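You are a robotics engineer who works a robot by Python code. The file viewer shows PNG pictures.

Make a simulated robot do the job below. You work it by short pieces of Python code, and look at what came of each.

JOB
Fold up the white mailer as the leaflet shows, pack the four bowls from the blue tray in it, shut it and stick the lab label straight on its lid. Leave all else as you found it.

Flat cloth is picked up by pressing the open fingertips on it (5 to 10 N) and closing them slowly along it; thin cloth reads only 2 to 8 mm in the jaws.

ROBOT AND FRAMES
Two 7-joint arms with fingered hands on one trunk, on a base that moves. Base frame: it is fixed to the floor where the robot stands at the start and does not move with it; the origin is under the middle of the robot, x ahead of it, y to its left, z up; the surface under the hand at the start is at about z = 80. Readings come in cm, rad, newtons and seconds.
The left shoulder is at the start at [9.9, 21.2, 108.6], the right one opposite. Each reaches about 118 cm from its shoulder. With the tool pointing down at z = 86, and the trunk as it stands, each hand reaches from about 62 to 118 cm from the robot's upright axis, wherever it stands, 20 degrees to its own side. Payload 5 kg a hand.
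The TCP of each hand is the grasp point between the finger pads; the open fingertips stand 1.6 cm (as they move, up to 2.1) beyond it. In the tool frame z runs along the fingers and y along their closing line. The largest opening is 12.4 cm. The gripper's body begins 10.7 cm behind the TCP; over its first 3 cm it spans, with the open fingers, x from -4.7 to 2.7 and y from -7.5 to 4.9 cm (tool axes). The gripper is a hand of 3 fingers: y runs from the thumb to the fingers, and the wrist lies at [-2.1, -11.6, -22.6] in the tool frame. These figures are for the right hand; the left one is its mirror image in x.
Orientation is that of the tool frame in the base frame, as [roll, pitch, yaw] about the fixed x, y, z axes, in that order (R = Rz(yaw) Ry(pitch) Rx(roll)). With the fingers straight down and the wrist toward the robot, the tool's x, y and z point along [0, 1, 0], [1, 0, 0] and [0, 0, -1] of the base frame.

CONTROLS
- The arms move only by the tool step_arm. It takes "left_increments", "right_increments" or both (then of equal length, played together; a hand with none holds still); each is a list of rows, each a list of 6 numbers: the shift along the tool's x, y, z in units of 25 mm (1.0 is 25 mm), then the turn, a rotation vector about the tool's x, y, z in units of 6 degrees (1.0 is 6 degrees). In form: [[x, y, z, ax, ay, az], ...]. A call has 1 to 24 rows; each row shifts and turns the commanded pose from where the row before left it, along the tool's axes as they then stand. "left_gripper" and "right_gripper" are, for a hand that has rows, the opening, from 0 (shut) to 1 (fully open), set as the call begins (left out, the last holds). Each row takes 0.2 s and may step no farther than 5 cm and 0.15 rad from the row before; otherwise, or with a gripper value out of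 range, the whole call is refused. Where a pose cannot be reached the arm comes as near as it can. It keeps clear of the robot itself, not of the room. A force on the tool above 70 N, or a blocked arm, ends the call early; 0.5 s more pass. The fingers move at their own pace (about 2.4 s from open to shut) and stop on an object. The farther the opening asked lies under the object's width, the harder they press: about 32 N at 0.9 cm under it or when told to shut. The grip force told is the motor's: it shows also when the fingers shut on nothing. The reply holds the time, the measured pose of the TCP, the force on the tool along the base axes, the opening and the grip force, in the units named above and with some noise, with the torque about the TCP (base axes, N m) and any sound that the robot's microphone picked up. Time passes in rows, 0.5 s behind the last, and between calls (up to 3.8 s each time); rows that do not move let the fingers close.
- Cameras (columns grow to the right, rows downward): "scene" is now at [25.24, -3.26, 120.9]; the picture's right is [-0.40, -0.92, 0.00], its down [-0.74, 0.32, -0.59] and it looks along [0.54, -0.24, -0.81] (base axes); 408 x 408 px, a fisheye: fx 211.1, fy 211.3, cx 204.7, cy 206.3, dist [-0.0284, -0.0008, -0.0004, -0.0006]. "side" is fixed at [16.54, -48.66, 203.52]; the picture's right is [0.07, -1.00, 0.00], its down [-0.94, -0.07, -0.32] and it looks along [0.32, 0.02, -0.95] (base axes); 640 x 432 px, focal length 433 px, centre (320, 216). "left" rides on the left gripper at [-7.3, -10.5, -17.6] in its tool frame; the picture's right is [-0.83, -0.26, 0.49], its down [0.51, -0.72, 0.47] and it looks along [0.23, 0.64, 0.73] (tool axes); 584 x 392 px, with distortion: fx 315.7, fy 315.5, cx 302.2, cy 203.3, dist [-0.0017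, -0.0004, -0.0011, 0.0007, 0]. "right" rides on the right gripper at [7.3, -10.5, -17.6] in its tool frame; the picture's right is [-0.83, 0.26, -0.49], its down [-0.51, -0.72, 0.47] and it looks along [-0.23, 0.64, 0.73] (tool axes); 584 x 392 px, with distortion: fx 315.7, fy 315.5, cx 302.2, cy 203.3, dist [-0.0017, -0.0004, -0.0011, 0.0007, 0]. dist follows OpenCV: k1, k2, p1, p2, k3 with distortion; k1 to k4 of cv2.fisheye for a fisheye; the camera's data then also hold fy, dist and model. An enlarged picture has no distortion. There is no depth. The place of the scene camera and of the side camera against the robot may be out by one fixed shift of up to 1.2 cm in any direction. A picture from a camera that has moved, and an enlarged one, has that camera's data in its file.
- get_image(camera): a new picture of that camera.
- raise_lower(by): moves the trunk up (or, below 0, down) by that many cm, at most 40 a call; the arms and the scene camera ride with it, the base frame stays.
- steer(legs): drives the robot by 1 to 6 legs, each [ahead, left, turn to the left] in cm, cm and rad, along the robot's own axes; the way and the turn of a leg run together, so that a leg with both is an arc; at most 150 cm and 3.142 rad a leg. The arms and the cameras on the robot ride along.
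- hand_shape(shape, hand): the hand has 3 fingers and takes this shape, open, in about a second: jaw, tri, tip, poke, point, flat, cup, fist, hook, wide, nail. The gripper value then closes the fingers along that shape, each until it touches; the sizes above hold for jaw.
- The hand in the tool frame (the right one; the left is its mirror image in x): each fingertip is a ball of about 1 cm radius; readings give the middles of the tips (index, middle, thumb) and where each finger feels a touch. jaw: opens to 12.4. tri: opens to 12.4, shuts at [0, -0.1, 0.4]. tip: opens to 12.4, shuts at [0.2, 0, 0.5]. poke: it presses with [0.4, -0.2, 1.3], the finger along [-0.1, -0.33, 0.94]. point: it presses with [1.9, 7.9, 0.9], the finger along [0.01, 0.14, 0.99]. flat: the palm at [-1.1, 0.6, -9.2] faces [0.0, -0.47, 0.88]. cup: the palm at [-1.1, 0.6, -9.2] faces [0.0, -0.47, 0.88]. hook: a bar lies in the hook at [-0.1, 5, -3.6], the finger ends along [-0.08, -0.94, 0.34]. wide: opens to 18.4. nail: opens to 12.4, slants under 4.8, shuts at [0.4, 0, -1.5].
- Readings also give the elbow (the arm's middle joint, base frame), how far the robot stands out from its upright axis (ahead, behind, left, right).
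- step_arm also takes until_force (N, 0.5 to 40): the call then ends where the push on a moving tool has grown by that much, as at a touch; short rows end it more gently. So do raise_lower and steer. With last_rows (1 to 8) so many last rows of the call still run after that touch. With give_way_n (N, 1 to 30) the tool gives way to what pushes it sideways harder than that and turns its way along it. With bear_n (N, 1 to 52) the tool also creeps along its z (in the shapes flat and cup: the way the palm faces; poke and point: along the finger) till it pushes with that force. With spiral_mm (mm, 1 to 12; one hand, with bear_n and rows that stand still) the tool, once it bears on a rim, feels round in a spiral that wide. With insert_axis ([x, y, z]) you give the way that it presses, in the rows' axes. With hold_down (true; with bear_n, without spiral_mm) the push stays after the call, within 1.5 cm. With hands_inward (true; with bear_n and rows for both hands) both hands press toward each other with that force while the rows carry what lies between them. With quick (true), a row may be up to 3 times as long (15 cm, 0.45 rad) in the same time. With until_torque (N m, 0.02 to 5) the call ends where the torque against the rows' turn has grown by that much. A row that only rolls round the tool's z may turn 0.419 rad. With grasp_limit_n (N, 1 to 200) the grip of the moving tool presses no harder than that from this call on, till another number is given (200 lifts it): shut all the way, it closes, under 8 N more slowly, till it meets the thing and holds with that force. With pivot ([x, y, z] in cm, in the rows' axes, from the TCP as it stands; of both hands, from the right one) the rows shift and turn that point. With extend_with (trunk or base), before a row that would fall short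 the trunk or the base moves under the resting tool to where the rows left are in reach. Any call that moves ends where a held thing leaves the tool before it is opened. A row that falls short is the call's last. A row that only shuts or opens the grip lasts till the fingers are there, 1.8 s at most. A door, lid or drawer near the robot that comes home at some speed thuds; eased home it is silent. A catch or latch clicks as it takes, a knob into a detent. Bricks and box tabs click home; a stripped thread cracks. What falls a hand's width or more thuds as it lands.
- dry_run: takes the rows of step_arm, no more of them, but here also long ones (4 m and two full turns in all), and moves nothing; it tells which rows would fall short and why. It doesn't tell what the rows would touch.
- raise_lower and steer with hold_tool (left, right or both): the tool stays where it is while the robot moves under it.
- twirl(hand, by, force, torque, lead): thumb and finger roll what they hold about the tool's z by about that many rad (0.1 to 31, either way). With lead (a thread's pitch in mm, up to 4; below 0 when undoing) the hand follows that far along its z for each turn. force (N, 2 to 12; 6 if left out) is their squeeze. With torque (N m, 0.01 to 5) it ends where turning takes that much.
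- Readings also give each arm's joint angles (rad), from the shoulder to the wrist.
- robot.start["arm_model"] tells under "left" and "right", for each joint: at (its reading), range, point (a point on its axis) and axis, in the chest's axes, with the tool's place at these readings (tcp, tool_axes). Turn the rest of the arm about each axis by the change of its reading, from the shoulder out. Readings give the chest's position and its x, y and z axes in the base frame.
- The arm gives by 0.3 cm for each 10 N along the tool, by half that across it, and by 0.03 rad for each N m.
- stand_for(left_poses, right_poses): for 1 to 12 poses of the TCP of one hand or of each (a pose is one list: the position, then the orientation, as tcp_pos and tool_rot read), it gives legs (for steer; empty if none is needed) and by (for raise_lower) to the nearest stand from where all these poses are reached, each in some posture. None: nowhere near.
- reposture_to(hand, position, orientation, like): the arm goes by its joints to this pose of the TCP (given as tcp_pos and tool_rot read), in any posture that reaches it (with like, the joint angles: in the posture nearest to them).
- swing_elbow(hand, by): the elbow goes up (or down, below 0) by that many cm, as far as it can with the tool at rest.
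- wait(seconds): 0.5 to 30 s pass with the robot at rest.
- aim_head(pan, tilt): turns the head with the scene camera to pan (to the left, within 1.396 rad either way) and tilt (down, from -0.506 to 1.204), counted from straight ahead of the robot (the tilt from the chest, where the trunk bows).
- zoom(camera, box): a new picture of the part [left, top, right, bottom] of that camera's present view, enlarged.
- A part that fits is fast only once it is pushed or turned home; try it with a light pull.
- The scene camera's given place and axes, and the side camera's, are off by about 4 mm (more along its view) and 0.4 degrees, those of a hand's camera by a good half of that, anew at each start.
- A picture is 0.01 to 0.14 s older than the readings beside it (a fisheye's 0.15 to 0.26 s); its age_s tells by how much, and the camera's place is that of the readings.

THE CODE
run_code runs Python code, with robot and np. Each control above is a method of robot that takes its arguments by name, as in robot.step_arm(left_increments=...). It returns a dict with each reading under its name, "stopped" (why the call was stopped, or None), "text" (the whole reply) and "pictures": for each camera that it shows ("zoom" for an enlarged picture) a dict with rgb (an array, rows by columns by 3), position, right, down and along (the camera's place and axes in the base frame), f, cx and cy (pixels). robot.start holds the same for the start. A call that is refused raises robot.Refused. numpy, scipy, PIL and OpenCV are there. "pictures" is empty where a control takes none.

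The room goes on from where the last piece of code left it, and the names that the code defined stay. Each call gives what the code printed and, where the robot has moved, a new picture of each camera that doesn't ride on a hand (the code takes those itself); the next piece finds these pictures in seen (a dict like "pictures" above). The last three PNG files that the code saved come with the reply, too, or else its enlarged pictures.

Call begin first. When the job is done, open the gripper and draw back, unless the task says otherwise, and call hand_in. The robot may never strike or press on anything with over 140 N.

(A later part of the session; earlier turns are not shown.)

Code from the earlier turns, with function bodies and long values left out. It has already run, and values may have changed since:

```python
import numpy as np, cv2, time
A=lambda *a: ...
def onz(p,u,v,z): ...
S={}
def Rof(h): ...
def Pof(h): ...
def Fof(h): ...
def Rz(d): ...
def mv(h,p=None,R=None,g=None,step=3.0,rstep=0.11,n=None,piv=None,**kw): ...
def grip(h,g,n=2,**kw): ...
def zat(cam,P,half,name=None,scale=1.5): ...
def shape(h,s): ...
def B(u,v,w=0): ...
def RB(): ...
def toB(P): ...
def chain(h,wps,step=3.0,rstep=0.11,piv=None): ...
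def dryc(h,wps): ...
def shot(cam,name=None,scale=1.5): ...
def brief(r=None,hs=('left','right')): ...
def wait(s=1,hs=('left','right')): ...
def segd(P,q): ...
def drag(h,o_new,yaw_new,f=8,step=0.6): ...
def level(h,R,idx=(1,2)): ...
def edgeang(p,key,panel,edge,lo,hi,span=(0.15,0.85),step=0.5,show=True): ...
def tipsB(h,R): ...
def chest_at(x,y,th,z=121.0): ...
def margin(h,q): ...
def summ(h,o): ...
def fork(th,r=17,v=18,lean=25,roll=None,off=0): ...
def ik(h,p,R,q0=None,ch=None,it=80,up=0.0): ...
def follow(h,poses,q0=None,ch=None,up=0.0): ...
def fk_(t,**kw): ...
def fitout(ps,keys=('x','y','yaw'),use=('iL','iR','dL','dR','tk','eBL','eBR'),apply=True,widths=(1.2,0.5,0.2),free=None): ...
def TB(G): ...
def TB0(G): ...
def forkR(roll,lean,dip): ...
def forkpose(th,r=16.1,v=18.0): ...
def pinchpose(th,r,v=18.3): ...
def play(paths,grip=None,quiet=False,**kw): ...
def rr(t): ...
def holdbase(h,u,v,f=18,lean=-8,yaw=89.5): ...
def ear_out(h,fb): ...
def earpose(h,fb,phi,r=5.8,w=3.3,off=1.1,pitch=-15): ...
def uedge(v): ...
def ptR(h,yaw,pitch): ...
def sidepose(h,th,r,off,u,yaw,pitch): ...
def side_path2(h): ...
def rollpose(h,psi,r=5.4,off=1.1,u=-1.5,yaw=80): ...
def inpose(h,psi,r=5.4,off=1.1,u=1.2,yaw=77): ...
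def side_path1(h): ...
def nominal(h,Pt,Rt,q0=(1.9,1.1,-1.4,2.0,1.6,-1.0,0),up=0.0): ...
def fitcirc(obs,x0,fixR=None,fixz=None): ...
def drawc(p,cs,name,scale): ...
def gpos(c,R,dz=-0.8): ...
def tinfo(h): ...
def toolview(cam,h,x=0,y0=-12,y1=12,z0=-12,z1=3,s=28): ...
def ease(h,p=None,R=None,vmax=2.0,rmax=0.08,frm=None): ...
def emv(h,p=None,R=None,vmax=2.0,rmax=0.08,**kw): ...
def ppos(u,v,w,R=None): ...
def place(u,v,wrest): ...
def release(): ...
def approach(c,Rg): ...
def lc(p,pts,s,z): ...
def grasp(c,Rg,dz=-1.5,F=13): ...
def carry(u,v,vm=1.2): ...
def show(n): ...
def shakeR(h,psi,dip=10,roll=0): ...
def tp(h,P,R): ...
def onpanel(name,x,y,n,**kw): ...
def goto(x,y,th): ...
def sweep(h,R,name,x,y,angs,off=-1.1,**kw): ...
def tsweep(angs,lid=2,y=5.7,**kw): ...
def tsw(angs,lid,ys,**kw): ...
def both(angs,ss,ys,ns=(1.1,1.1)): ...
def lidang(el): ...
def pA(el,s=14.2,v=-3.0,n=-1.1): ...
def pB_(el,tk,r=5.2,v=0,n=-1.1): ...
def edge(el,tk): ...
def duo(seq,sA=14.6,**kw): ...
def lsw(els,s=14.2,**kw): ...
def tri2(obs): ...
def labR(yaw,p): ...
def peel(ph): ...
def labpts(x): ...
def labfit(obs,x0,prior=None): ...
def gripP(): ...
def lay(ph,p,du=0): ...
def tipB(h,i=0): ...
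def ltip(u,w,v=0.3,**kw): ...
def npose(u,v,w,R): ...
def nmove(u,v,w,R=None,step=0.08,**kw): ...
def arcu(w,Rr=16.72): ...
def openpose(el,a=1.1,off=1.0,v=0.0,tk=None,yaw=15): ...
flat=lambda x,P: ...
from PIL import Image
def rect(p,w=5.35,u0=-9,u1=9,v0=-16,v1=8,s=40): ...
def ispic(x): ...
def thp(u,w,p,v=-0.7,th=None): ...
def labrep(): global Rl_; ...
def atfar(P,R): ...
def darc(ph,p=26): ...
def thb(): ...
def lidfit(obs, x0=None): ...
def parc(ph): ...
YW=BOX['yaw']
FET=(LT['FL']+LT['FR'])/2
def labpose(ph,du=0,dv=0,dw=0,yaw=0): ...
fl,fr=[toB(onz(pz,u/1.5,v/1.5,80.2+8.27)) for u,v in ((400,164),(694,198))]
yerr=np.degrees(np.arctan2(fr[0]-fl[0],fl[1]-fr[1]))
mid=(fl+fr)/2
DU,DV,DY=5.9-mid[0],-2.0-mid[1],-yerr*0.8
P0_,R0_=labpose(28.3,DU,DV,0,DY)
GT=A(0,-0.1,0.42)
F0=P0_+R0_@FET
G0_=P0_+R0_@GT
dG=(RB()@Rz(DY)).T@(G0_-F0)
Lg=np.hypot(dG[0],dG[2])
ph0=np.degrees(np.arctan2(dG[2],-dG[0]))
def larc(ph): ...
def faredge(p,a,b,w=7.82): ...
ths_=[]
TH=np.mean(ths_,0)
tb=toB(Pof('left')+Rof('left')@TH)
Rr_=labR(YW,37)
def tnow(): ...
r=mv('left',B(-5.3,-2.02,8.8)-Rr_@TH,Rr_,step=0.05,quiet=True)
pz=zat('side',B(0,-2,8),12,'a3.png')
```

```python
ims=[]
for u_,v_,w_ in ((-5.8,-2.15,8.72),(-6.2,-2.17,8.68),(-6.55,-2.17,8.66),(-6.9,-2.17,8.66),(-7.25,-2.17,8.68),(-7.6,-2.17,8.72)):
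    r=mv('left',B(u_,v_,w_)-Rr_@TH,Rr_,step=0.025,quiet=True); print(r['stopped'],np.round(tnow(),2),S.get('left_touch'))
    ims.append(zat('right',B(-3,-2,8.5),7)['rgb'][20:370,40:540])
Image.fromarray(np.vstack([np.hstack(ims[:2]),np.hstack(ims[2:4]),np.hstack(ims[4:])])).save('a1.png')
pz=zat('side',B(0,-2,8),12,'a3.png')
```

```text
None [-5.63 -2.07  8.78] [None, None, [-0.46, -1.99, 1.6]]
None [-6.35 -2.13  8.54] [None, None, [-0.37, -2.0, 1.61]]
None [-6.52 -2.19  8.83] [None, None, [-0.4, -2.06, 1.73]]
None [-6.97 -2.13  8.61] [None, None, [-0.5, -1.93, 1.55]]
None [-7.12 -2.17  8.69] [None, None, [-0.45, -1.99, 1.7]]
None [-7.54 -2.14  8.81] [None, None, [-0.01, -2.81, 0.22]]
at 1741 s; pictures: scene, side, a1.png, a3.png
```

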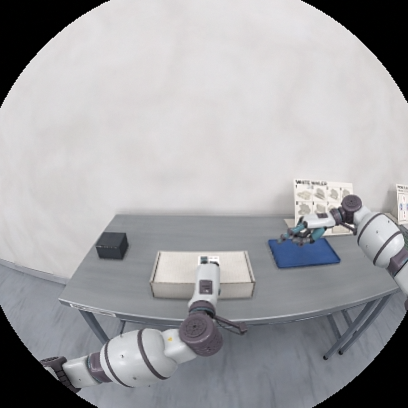

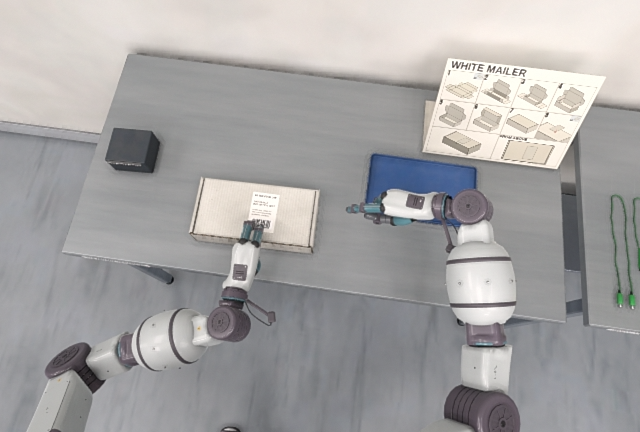

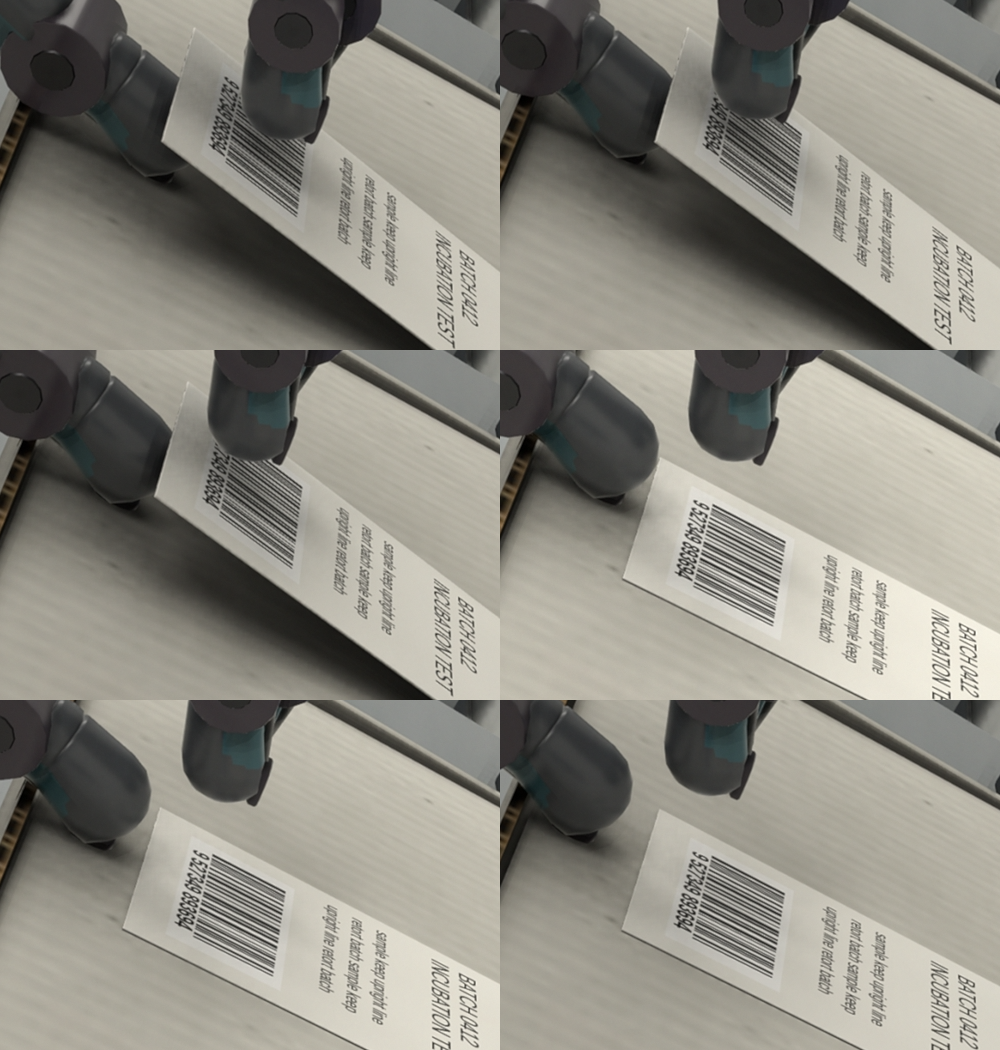

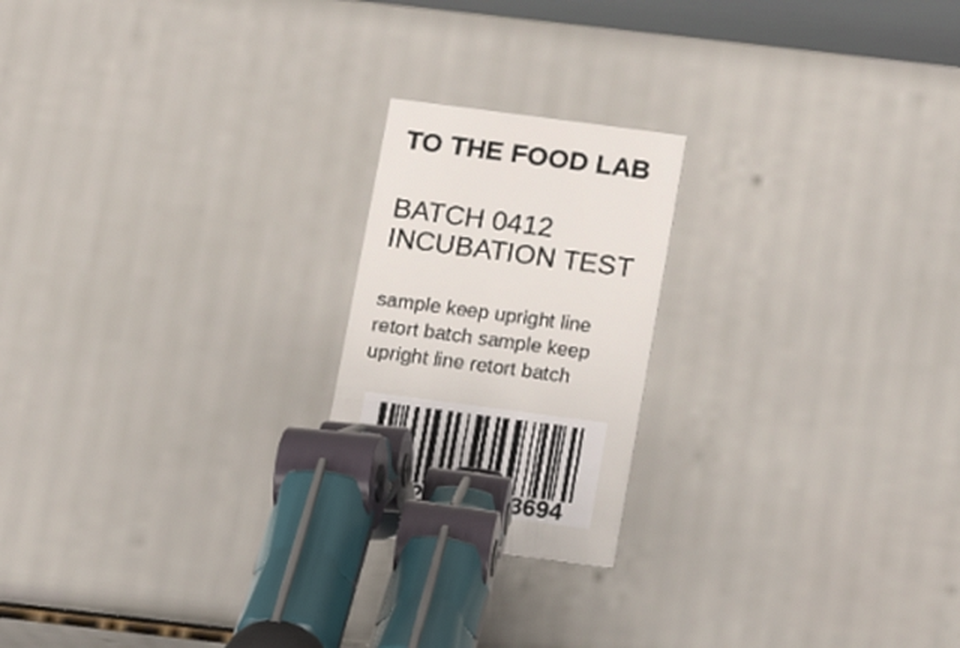

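```python
r=mv('left',Pof('left')+RB()@A(-0.6,0,1.5),Rr_,step=0.2,quiet=True)
r=play({'left':chain('left',[(Pof('left')+RB()@A(-3,0,4),Rr_),(B(-14,16,18),labR(YW-20,50))],step=2)},quiet=True); print(r['stopped'])
plid=zat('side',B(0,0,7.7),22); im0=rect(plid,w=7.75,u0=-11,u1=11,v0=-20,v1=20,s=25); Image.fromarray(im0).save('a1.png')
pr=zat('right',B(0,-2,7.7),13,'a2.png'); pz=zat('side',B(0,-2,8),12,'a3.png')
```

```text
None
at 1746 s; pictures: scene, side, a1.png, a2.png, a3.png
```

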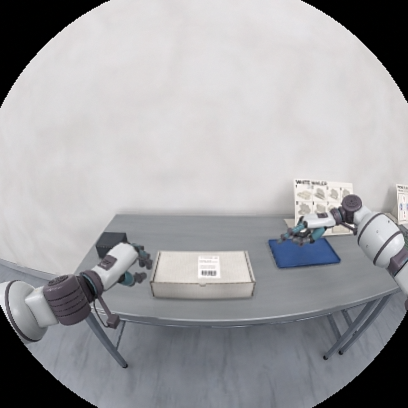

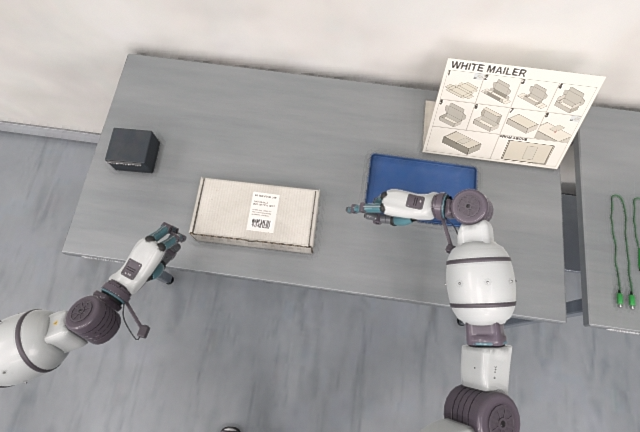

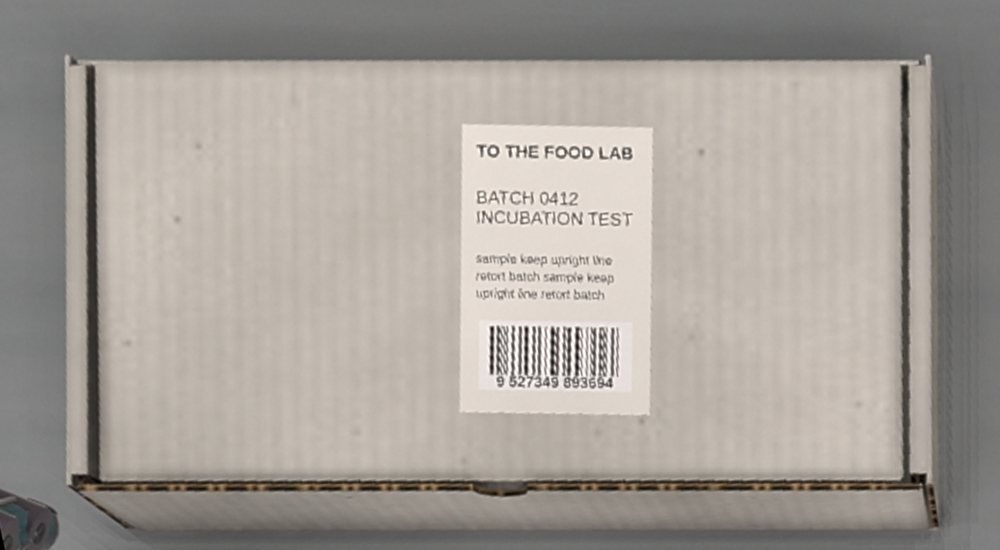

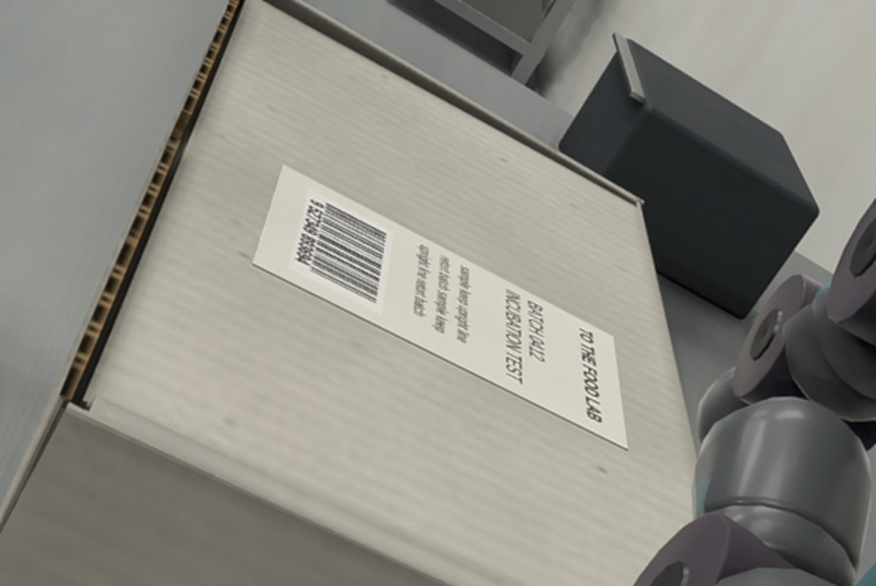

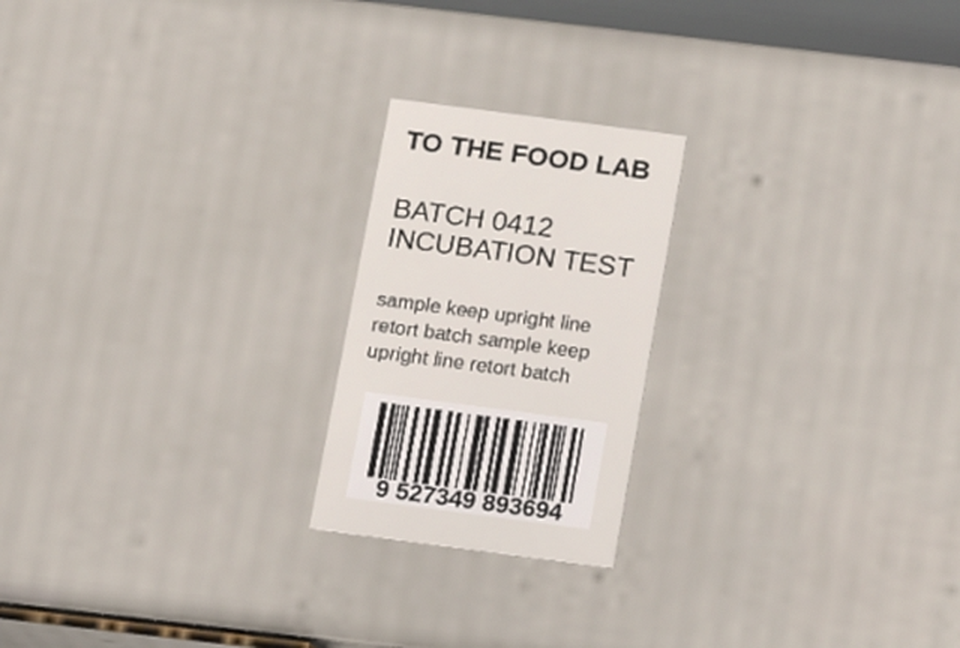

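```python
RP=ptR('right',85,-6)
def pressat(u,v,F,rows=6):
    r=play({'right':chain('right',[(tp('right',B(u,v,9.6),RP),RP)],step=1.5)},quiet=True)
    r=mv('right',tp('right',B(u,v,8.75),RP),RP,step=0.12,quiet=True)
    r=mv('right',Pof('right'),RP,n=rows,bear_n=F,quiet=True)
    r=mv('right',Pof('right'),RP,n=rows,bear_n=F,quiet=True); print((u,v),r['stopped'],np.round(tipB('right'),2)); brief(hs=('right',))
def lift(dw=1.2): return mv('right',Pof('right')+A(0,0,dw),RP,step=0.15,quiet=True)
r=play({'right':chain('right',[(tp('right',B(0.2,-2.25,13),RP),RP)],step=2.5)},quiet=True)
pressat(0.2,-2.25,2.5)
pz=zat('side',B(0,-2,8),12,'a1.png'); pl=zat('left',B(0,-2,8),12,'a2.png')
```

```text
(0.2, -2.25) None [ 0.2  -2.    8.53]
  R pB [ 1.43 -9.89  7.55] FB [-0.3  -0.01  2.1 ] op 11.9 g 0.1 point  [ 0.32 -1.89  7.68] - -
at 1755 s; pictures: scene, side, a1.png, a2.png
```

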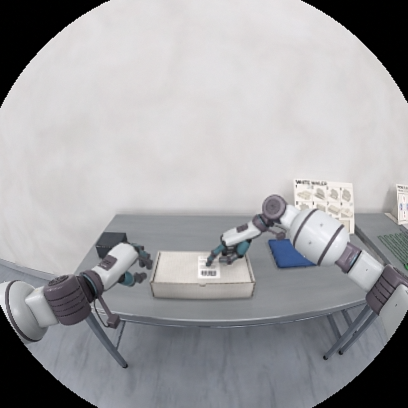

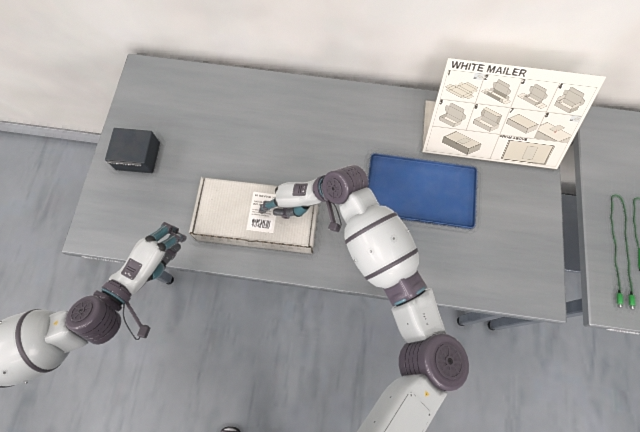

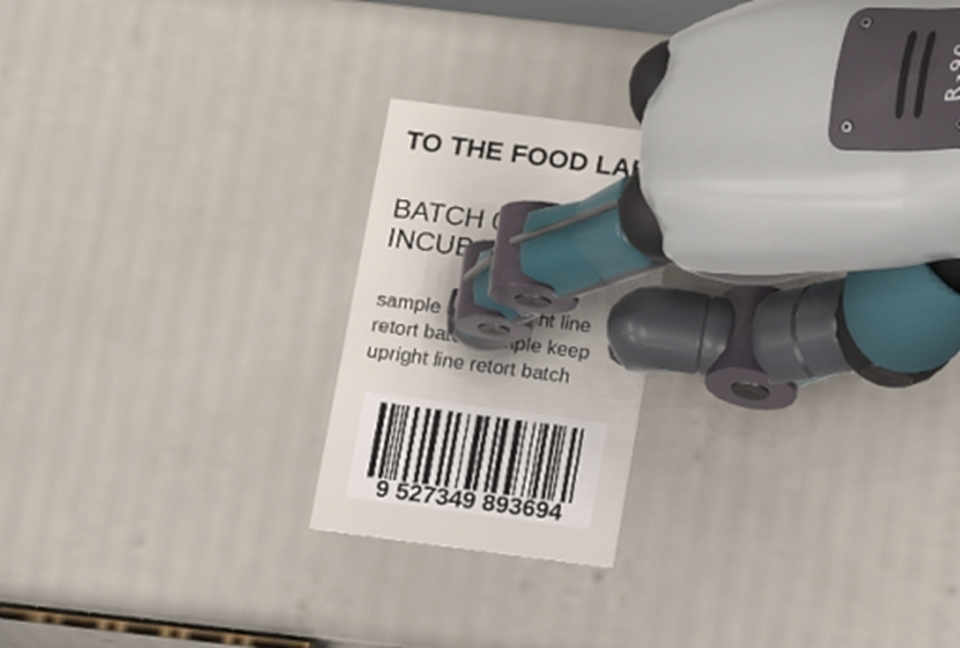

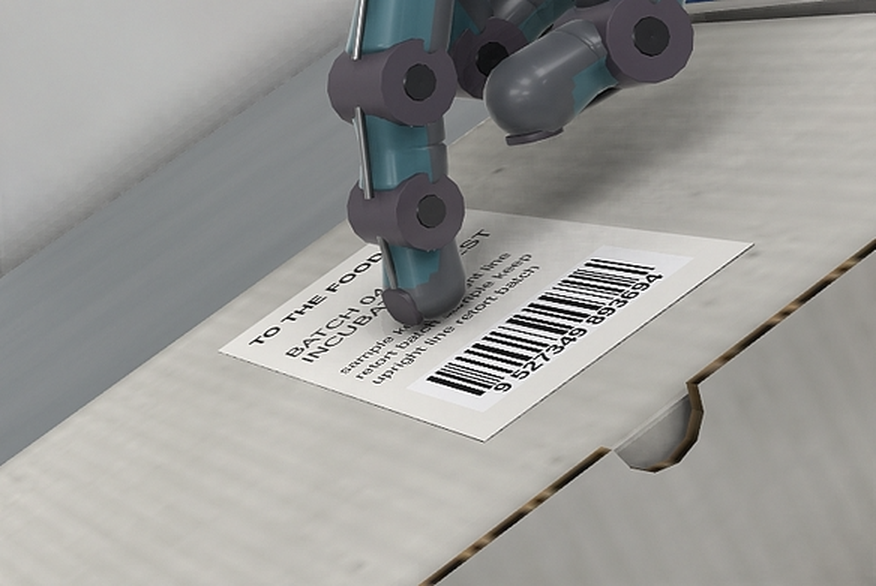

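```python
for F in (5,8):
    r=mv('right',Pof('right'),RP,n=8,bear_n=F,quiet=True); print(r['stopped'],np.round(tipB('right'),2)); brief(hs=('right',))
pl=zat('left',B(0,-2,8),12,'a1.png')
lift()
pz=zat('side',B(0,-2,8),12,'a2.png'); pl=zat('left',B(0,-2,8),12,'a3.png')
```

```text
None [ 0.25 -1.97  8.39]
  R pB [ 1.41 -9.86  7.52] FB [-0.3  -0.11  2.9 ] op 11.9 g 0.0 point  [ 0.18 -1.98  7.7 ] - -
None [ 0.25 -1.96  8.39]
  R pB [ 1.45 -9.85  7.51] FB [-1.14 -1.35  7.1 ] op 0.0 g 0.1 point  [ 0.23 -2.01  7.67] - -
at 1760 s; pictures: scene, side, a1.png, a2.png, a3.png
```

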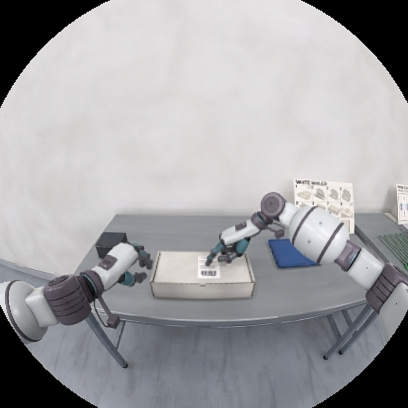

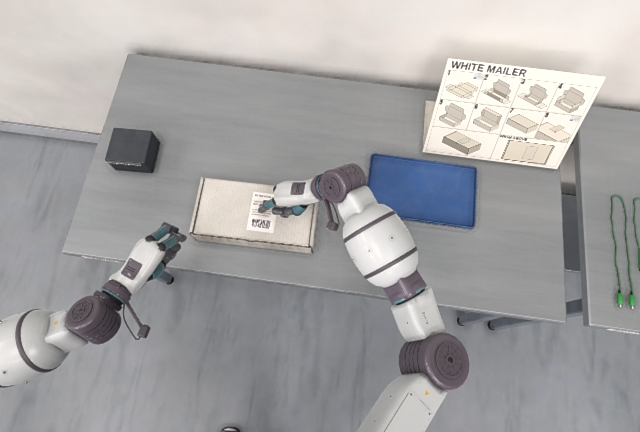

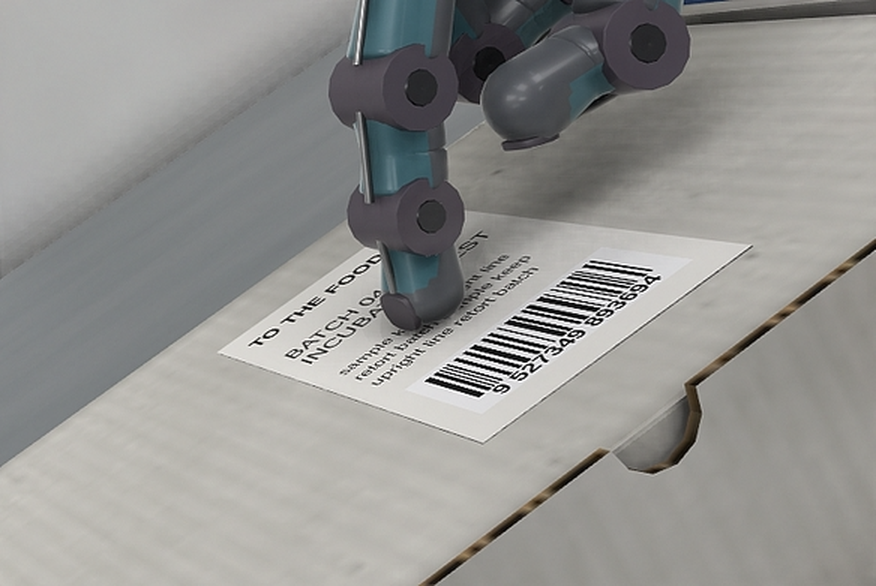

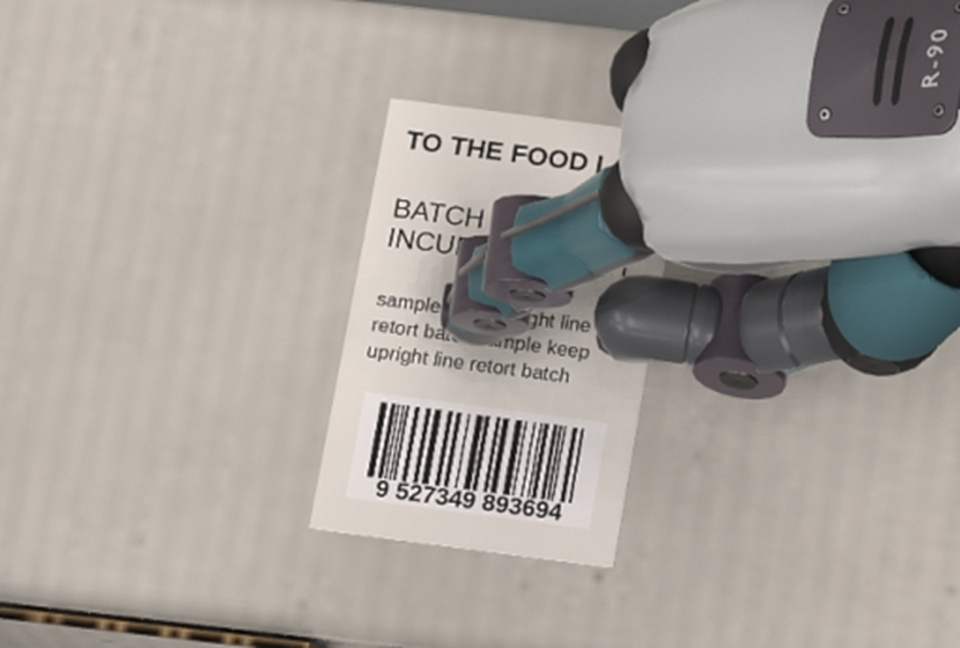

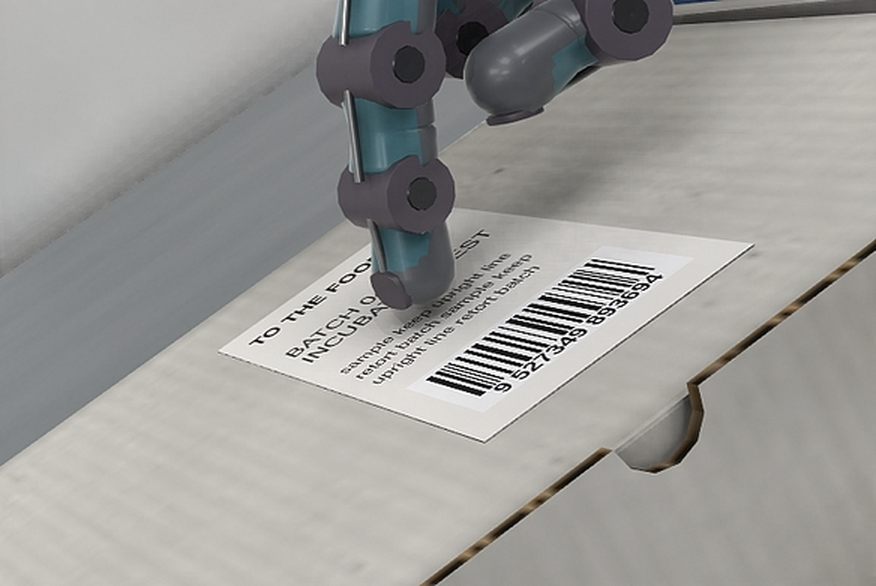

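```python
def pressat(u,v,F):
    w0=8.8+0.015*u
    r=play({'right':chain('right',[(tp('right',B(u,v,9.7),RP),RP)],step=1.2)},quiet=True)
    r=mv('right',tp('right',B(u,v,w0),RP),RP,step=0.15,quiet=True)
    r=mv('right',Pof('right'),RP,n=5,bear_n=3,quiet=True)
    r=mv('right',Pof('right'),RP,n=9,bear_n=F,quiet=True); print((u,v),r['stopped'],np.round(tipB('right'),2),np.round(Fof('right'),1))
    lift(1.1); return r
for u_,v_ in ((4.5,-2.3),(4.5,0.1),(0.2,0.1),(-4.1,0.1)):
    r=pressat(u_,v_,7)
    if r['stopped']: break
pl=zat('left',B(0,-2,8),12,'a1.png')
```

```text
(4.5, -2.3) None [ 4.52 -2.13  8.59] [-0.7 -3.9  6.8]
(4.5, 0.1) None [4.63 0.17 8.58] [ 0.1 -1.   6. ]
(0.2, 0.1) None [0.16 0.19 8.41] [ 0.6 -0.4  5.2]
(-4.1, 0.1) None [-4.03  0.4   8.21] [-0.3  1.2  6.9]
at 1793 s; pictures: scene, side, a1.png
```

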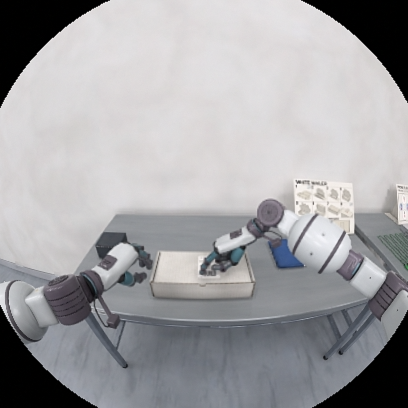

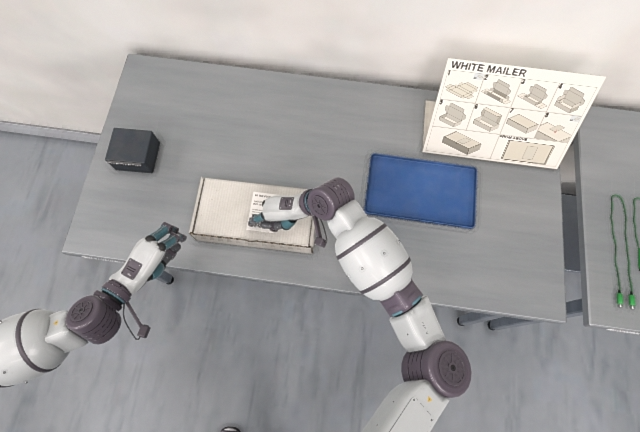

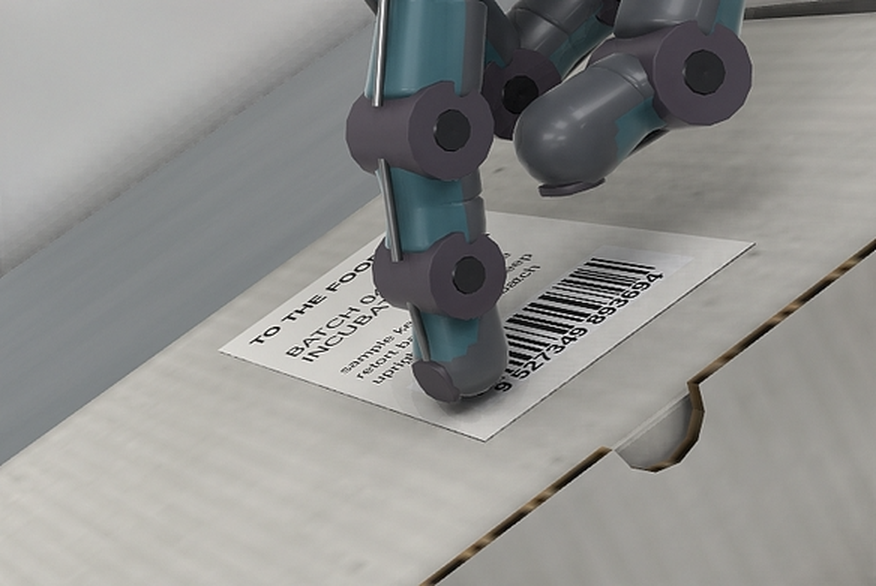

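```python
for u_,v_ in ((-4.1,-2.3),(-4.1,-4.8),(0.2,-4.8),(4.5,-4.8)):
    r=pressat(u_,v_,7.5)
    if r['stopped']: break
r=pressat(0.2,-2.3,11)
r=play({'right':chain('right',[(tp('right',B(0.2,-4,13),RP),RP),(tp('right',B(0,-26,18),ptR('right',80,-25)),ptR('right',80,-25))],step=2)},quiet=True)
plid=zat('side',B(0,0,7.7),22); im1=rect(plid,w=7.75,u0=-11,u1=11,v0=-20,v1=20,s=25); Image.fromarray(im1).save('a1.png')
pr=zat('right',B(0,-2,7),18,'a2.png'); pl=zat('left',B(0,0,6),20,'a3.png')
```

```text
(-4.1, -2.3) None [-4.26 -2.19  8.3 ] [-0.8 -2.1  5.6]
(-4.1, -4.8) None [-4.2  -4.78  8.2 ] [-0.1 -1.8  6.4]
(0.2, -4.8) None [ 0.08 -4.82  8.42] [ 0.8 -1.5  7.2]
(4.5, -4.8) None [ 4.51 -4.7   8.6 ] [-0.1 -0.7  6.9]
(0.2, -2.3) None [ 0.42 -2.11  8.31] [-0.2 -2.5 10.6]
at 1839 s; pictures: scene, side, a1.png, a2.png, a3.png
```

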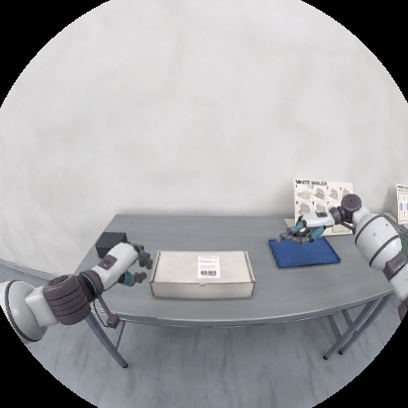

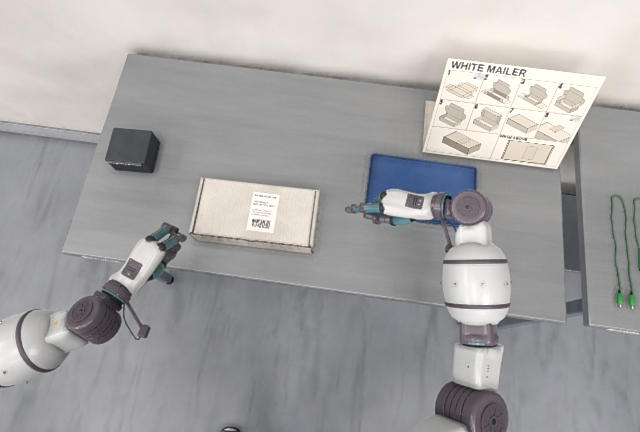

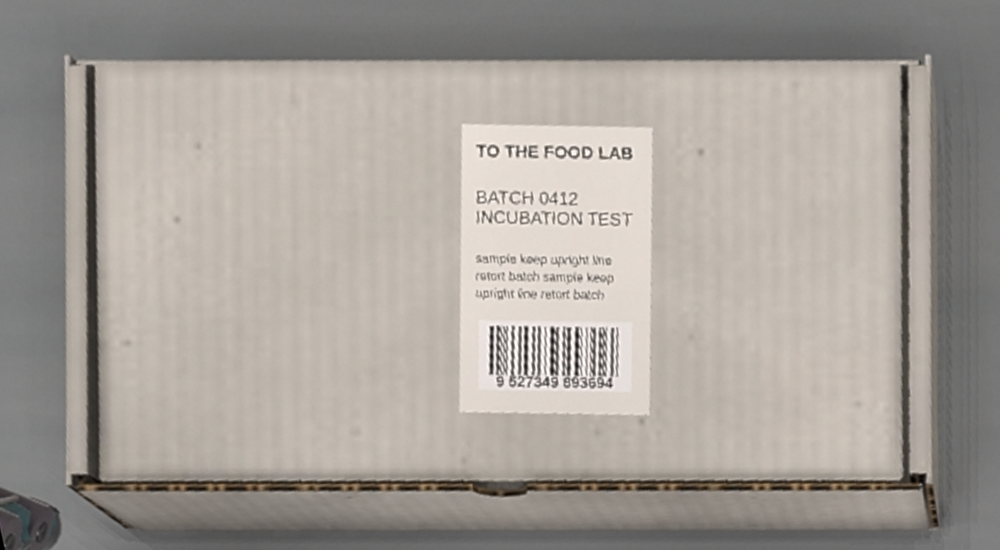

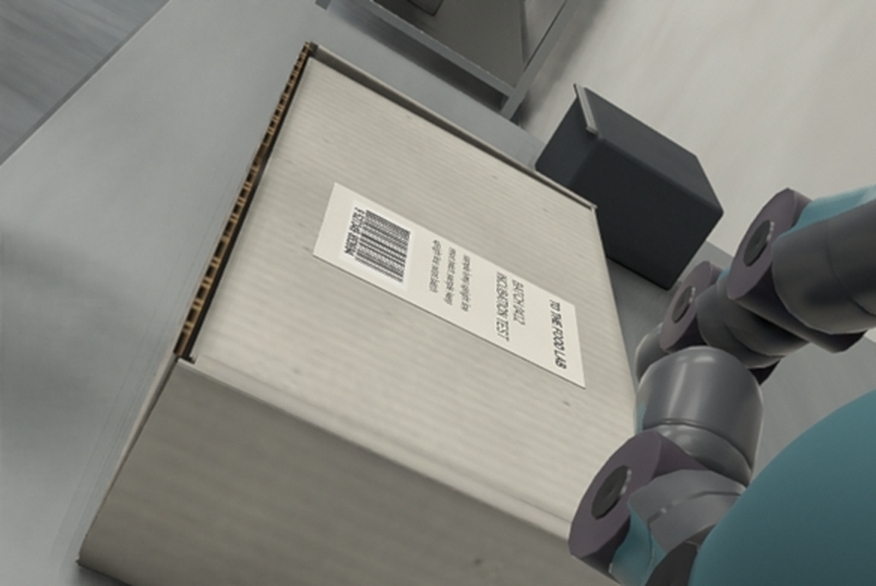

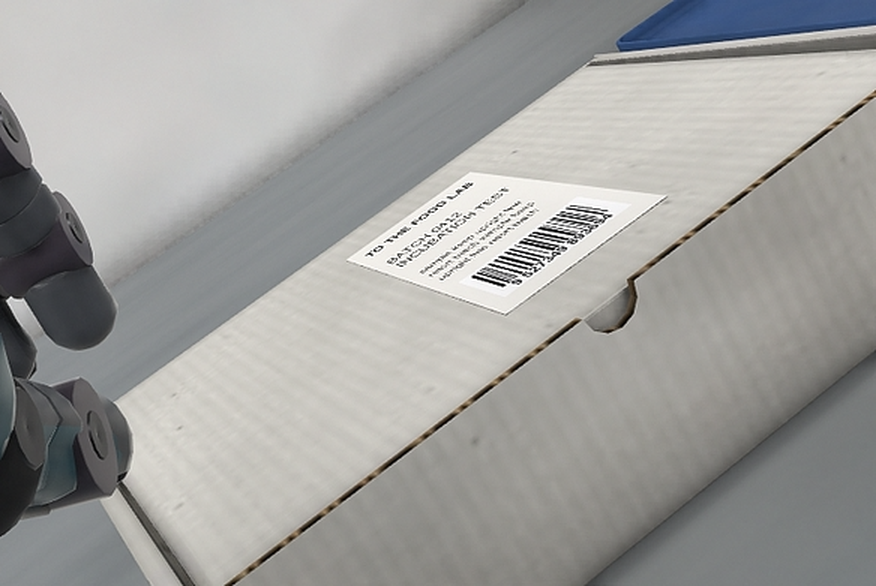

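```python
r=mv('left',B(-20,14,18),labR(YW-30,60),step=2,quiet=True)
shape('left','point')
RF=ptR('left',35,-28)
wl=[(tp('left',B(-14,4,10),RF),RF),(tp('left',B(-10.6,3.5,6.4),RF),RF)]
print(dryc('left',wl+[(tp('left',B(-9.0,3.5,6.4),RF),RF)]))
r=play({'left':chain('left',wl,step=1.5)},quiet=True); print(r['stopped'],tipB('left'))
for u_ in (-9.9,-9.6,-9.45,-9.3,-9.15,-9.0):
    r=mv('left',tp('left',B(u_,3.5,6.4),RF),RF,step=0.08,quiet=True); wait(0.6,('left',))
    Fm=RB().T@Fof('left')
    if Fm[0]<-2.2: break
pr=zat('right',B(-4,-2,7),14,'a2.png'); pz=zat('side',B(-6,0,7),20,'a1.png')
```

```text
every row is in reach
left fingertips at the last pose, as now bent (base frame): [[45.8, -24.1, 86.6], [39.3, -14.9, 88.0], [42.6, -22.2, 87.9]]
None [-10.62   3.59   6.42]
  L pB [-14.36   8.8    2.5 ] FBm [-0.46  0.2  -0.18] op 11.87 g 0.1 point  
  L pB [-14.45   8.99   2.8 ] FBm [-2.82 -0.16 -1.06] op 11.87 g 0.0 point  [-8.77  3.29  6.08] - -
at 1849 s; pictures: scene, side, a2.png, a1.png
```

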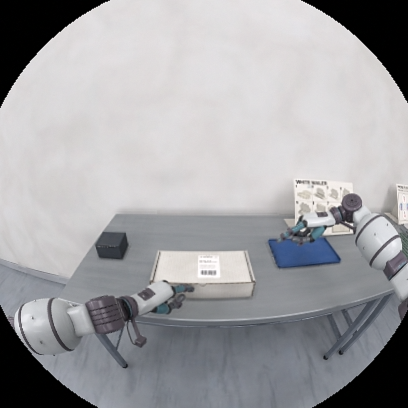

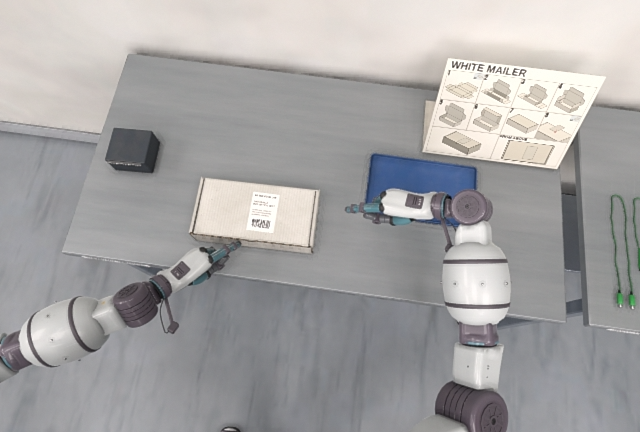

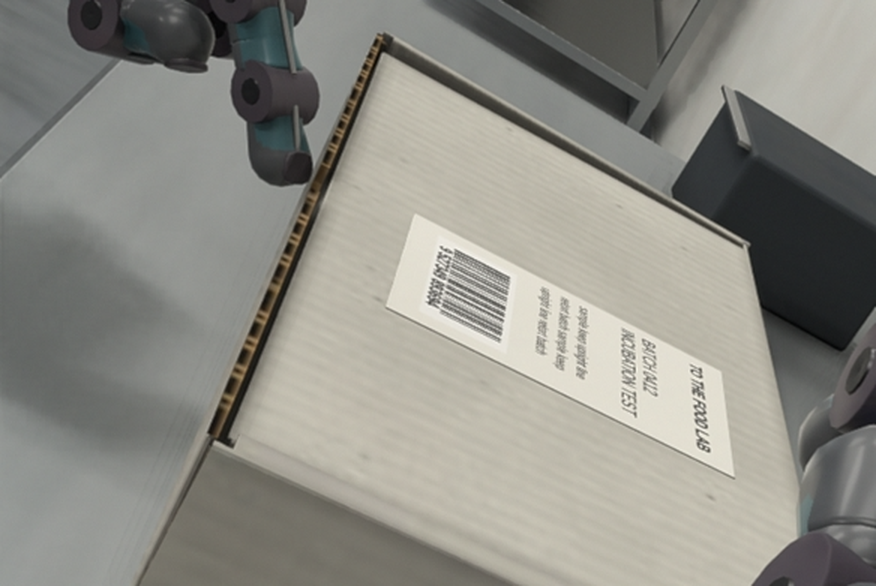

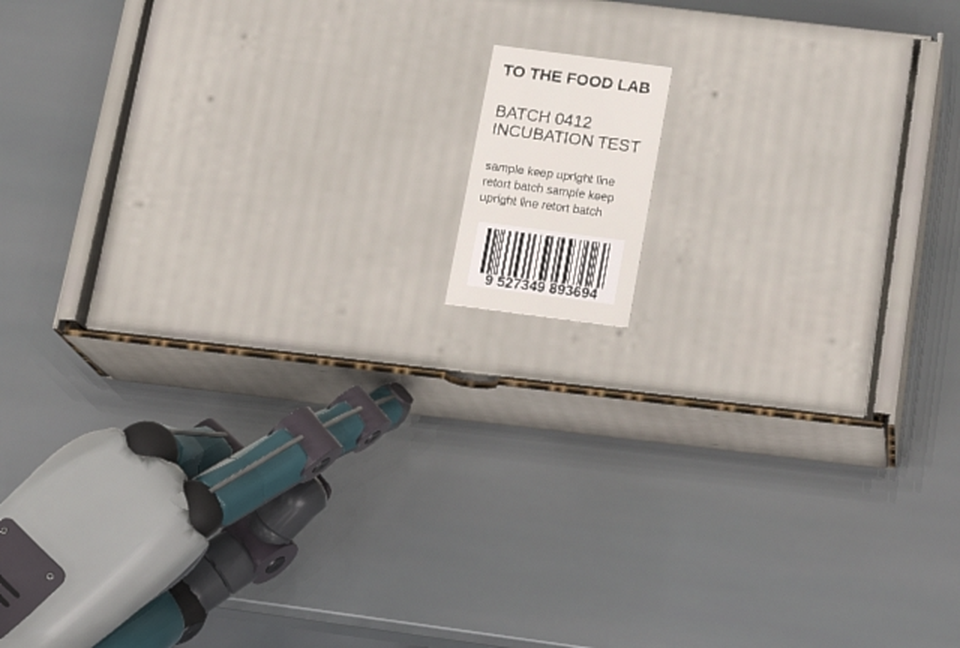

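```python
RBk=ptR('right',86,2)
wr=[(tp('right',B(8,-14,16),RBk),RBk),(tp('right',B(10.3,1,12),RBk),RBk),(tp('right',B(10.3,1,6.6),RBk),RBk)]
print(str(dryc('right',wr))[:120])
r=play({'right':chain('right',wr[:2],step=2)},quiet=True); print(r['stopped'])
r=mv('right',*wr[2],step=0.6,until_force=3,quiet=True); print(r['stopped'],tipB('right'))
for u_ in (9.9,9.75,9.6,9.45,9.3):
    r=mv('right',tp('right',B(u_,1,6.6),RBk),RBk,step=0.08,quiet=True); wait(0.6)
    if (RB().T@Fof('right'))[0]>1.5: break
pr=shot('right','a2.png'); pz=zat('side',B(-2,0,7),22,'a1.png')
```

```text
every row is in reach
right fingertips at the last pose, as now bent (base frame): [[65.0, -27.6, 86.9], [67.3, -36.3, 9
None
None [10.11  0.67  6.58]
  L pB [-14.32   8.96   2.75] FBm [-2.09 -0.42  0.75] op 11.88 g 0.0 point  [-8.69  3.23  6.21] - -
  R pB [11.35 -6.85  6.76] FBm [-0.08 -0.19  0.3 ] op 0.03 g 0.2 point  
  L pB [-14.31   8.99   2.72] FBm [-2.28  0.22  0.26] op 11.94 g 0.0 point  [-8.64  3.33  6.15] - -
  R pB [11.15 -6.8   6.85] FBm [-0.12 -0.08  0.07] op 0.03 g 0.2 point  
  L pB [-14.32   8.97   2.75] FBm [-2.   -0.43  0.28] op 11.94 g 0.2 point  [-8.63  3.27  6.29] - -
  R pB [10.99 -7.03  6.94] FBm [-0.54 -0.02 -0.22] op 0.03 g 0.1 point  
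  L pB [-14.32   8.97   2.76] FBm [-3.05  0.33  0.21] op 0.0 g 0.0 point  [-8.6   3.23  6.18] - -
  R pB [10.76 -6.83  6.85] FBm [ 0.35 -0.1  -0.09] op 11.89 g 0.0 point  
  L pB [-14.35   8.99   2.74] FBm [-3.34 -0.02  0.28] op 0.0 g 0.1 point  [-8.61  3.28  6.16] - -
  R pB [10.57 -6.81  6.93] FBm [1.02 0.3  0.03] op 0.03 g 0.0 point  [8.41 0.98 7.24] - -
at 1863 s; pictures: scene, side, a2.png, a1.png
```

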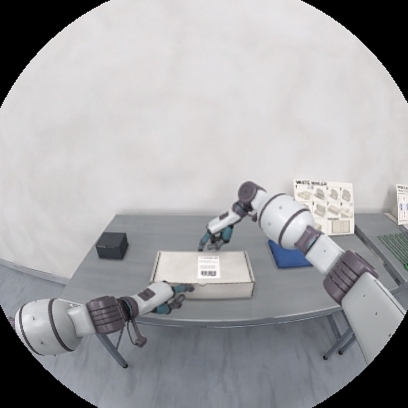

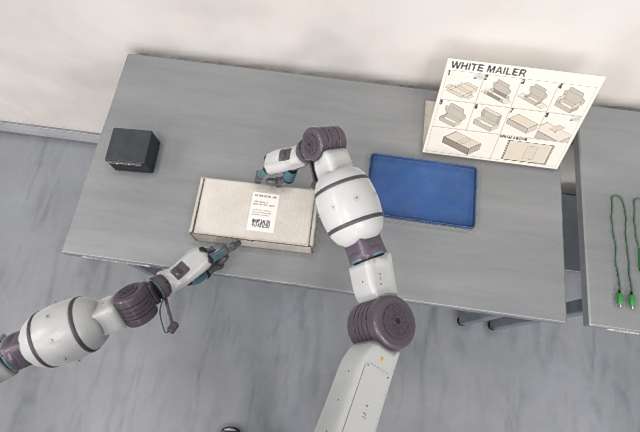

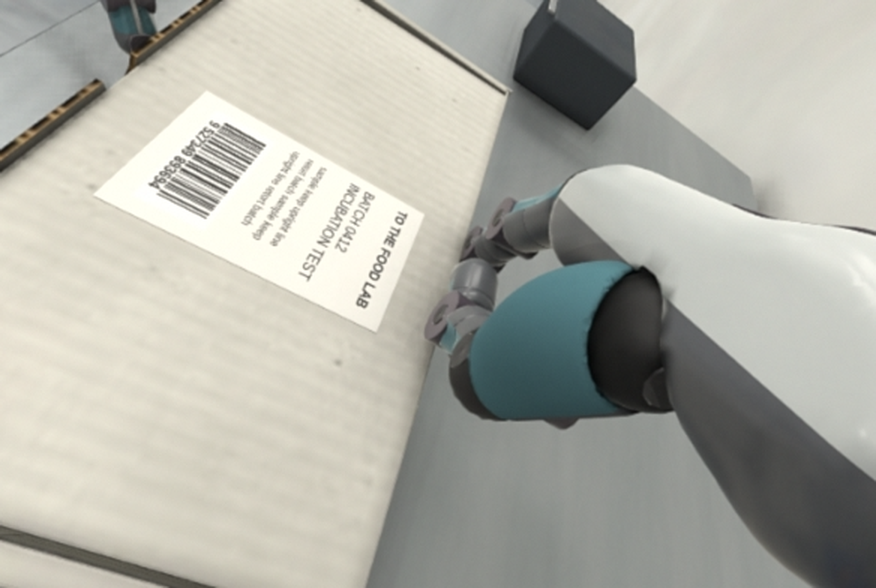

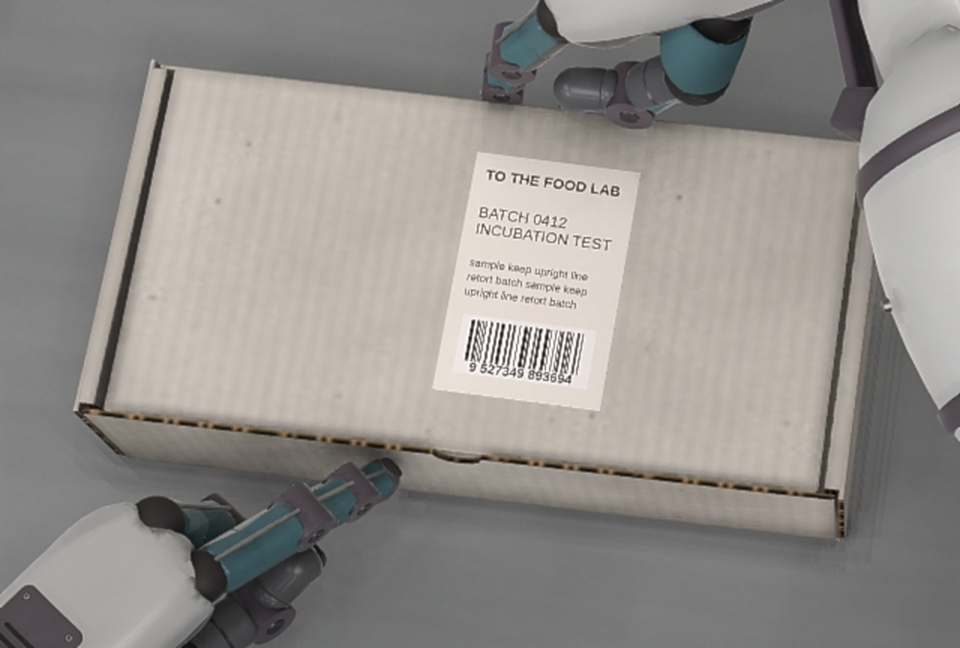

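```python
for k in range(2):
    r=mv('left',Pof('left')+RB()@A(0.17,0,0),RF,step=0.06,quiet=True); wait(0.6)
    if (RB().T@Fof('left'))[0]<-6: break
r=play({'right':chain('right',[(Pof('right')+RB()@A(1.0,0,0),RBk)],step=0.12),'left':chain('left',[(Pof('left')+RB()@A(-1.0,0,0),RF)],step=0.12)},quiet=True)
r=play({'right':chain('right',[(tp('right',B(10.5,0,14),RBk),RBk),(tp('right',B(0,-26,18),ptR('right',80,-25)),ptR('right',80,-25))],step=2),'left':chain('left',[(tp('left',B(-15,6,10),RF),RF),(tp('left',B(-18,18,17),RF),RF)],step=1.5)},quiet=True); print(r['stopped'])
wait(2)
plid=zat('side',B(0,0,7.7),22); im2=rect(plid,w=7.75,u0=-11,u1=11,v0=-20,v1=20,s=25); Image.fromarray(im2).save('a1.png')
pr=zat('right',B(0,-2,6),20,'a2.png'); psc=zat('scene',B(0,0,6),22,'a3.png')
```

```text
L pB [-14.18   9.02   2.98] FBm [-5.08  0.35 -0.57] op 11.92 g 0.0 point  [-8.52  3.21  6.25] - -
  R pB [10.58 -6.82  6.86] FBm [ 2.16 -0.31  0.34] op 11.91 g 0.1 point  [8.39 0.97 7.07] - -
  L pB [-13.98   9.     2.86] FBm [-7.75  0.71  0.4 ] op 11.92 g 0.1 point  [-8.37  3.31  6.25] - -
  R pB [10.62 -6.83  6.9 ] FBm [ 3.33 -0.57  0.65] op 0.02 g 0.2 point  [8.54 0.93 7.1 ] - -
None
  L pB [-22.7   23.33  13.09] FBm [ 0.12 -0.03  0.02] op 11.92 g 0.0 point  
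  R pB [  0.59 -33.04  14.82] FBm [-0.05  0.07 -0.13] op 0.02 g 0.1 point
at 1875 s; pictures: scene, side, a1.png, a2.png, a3.png
```

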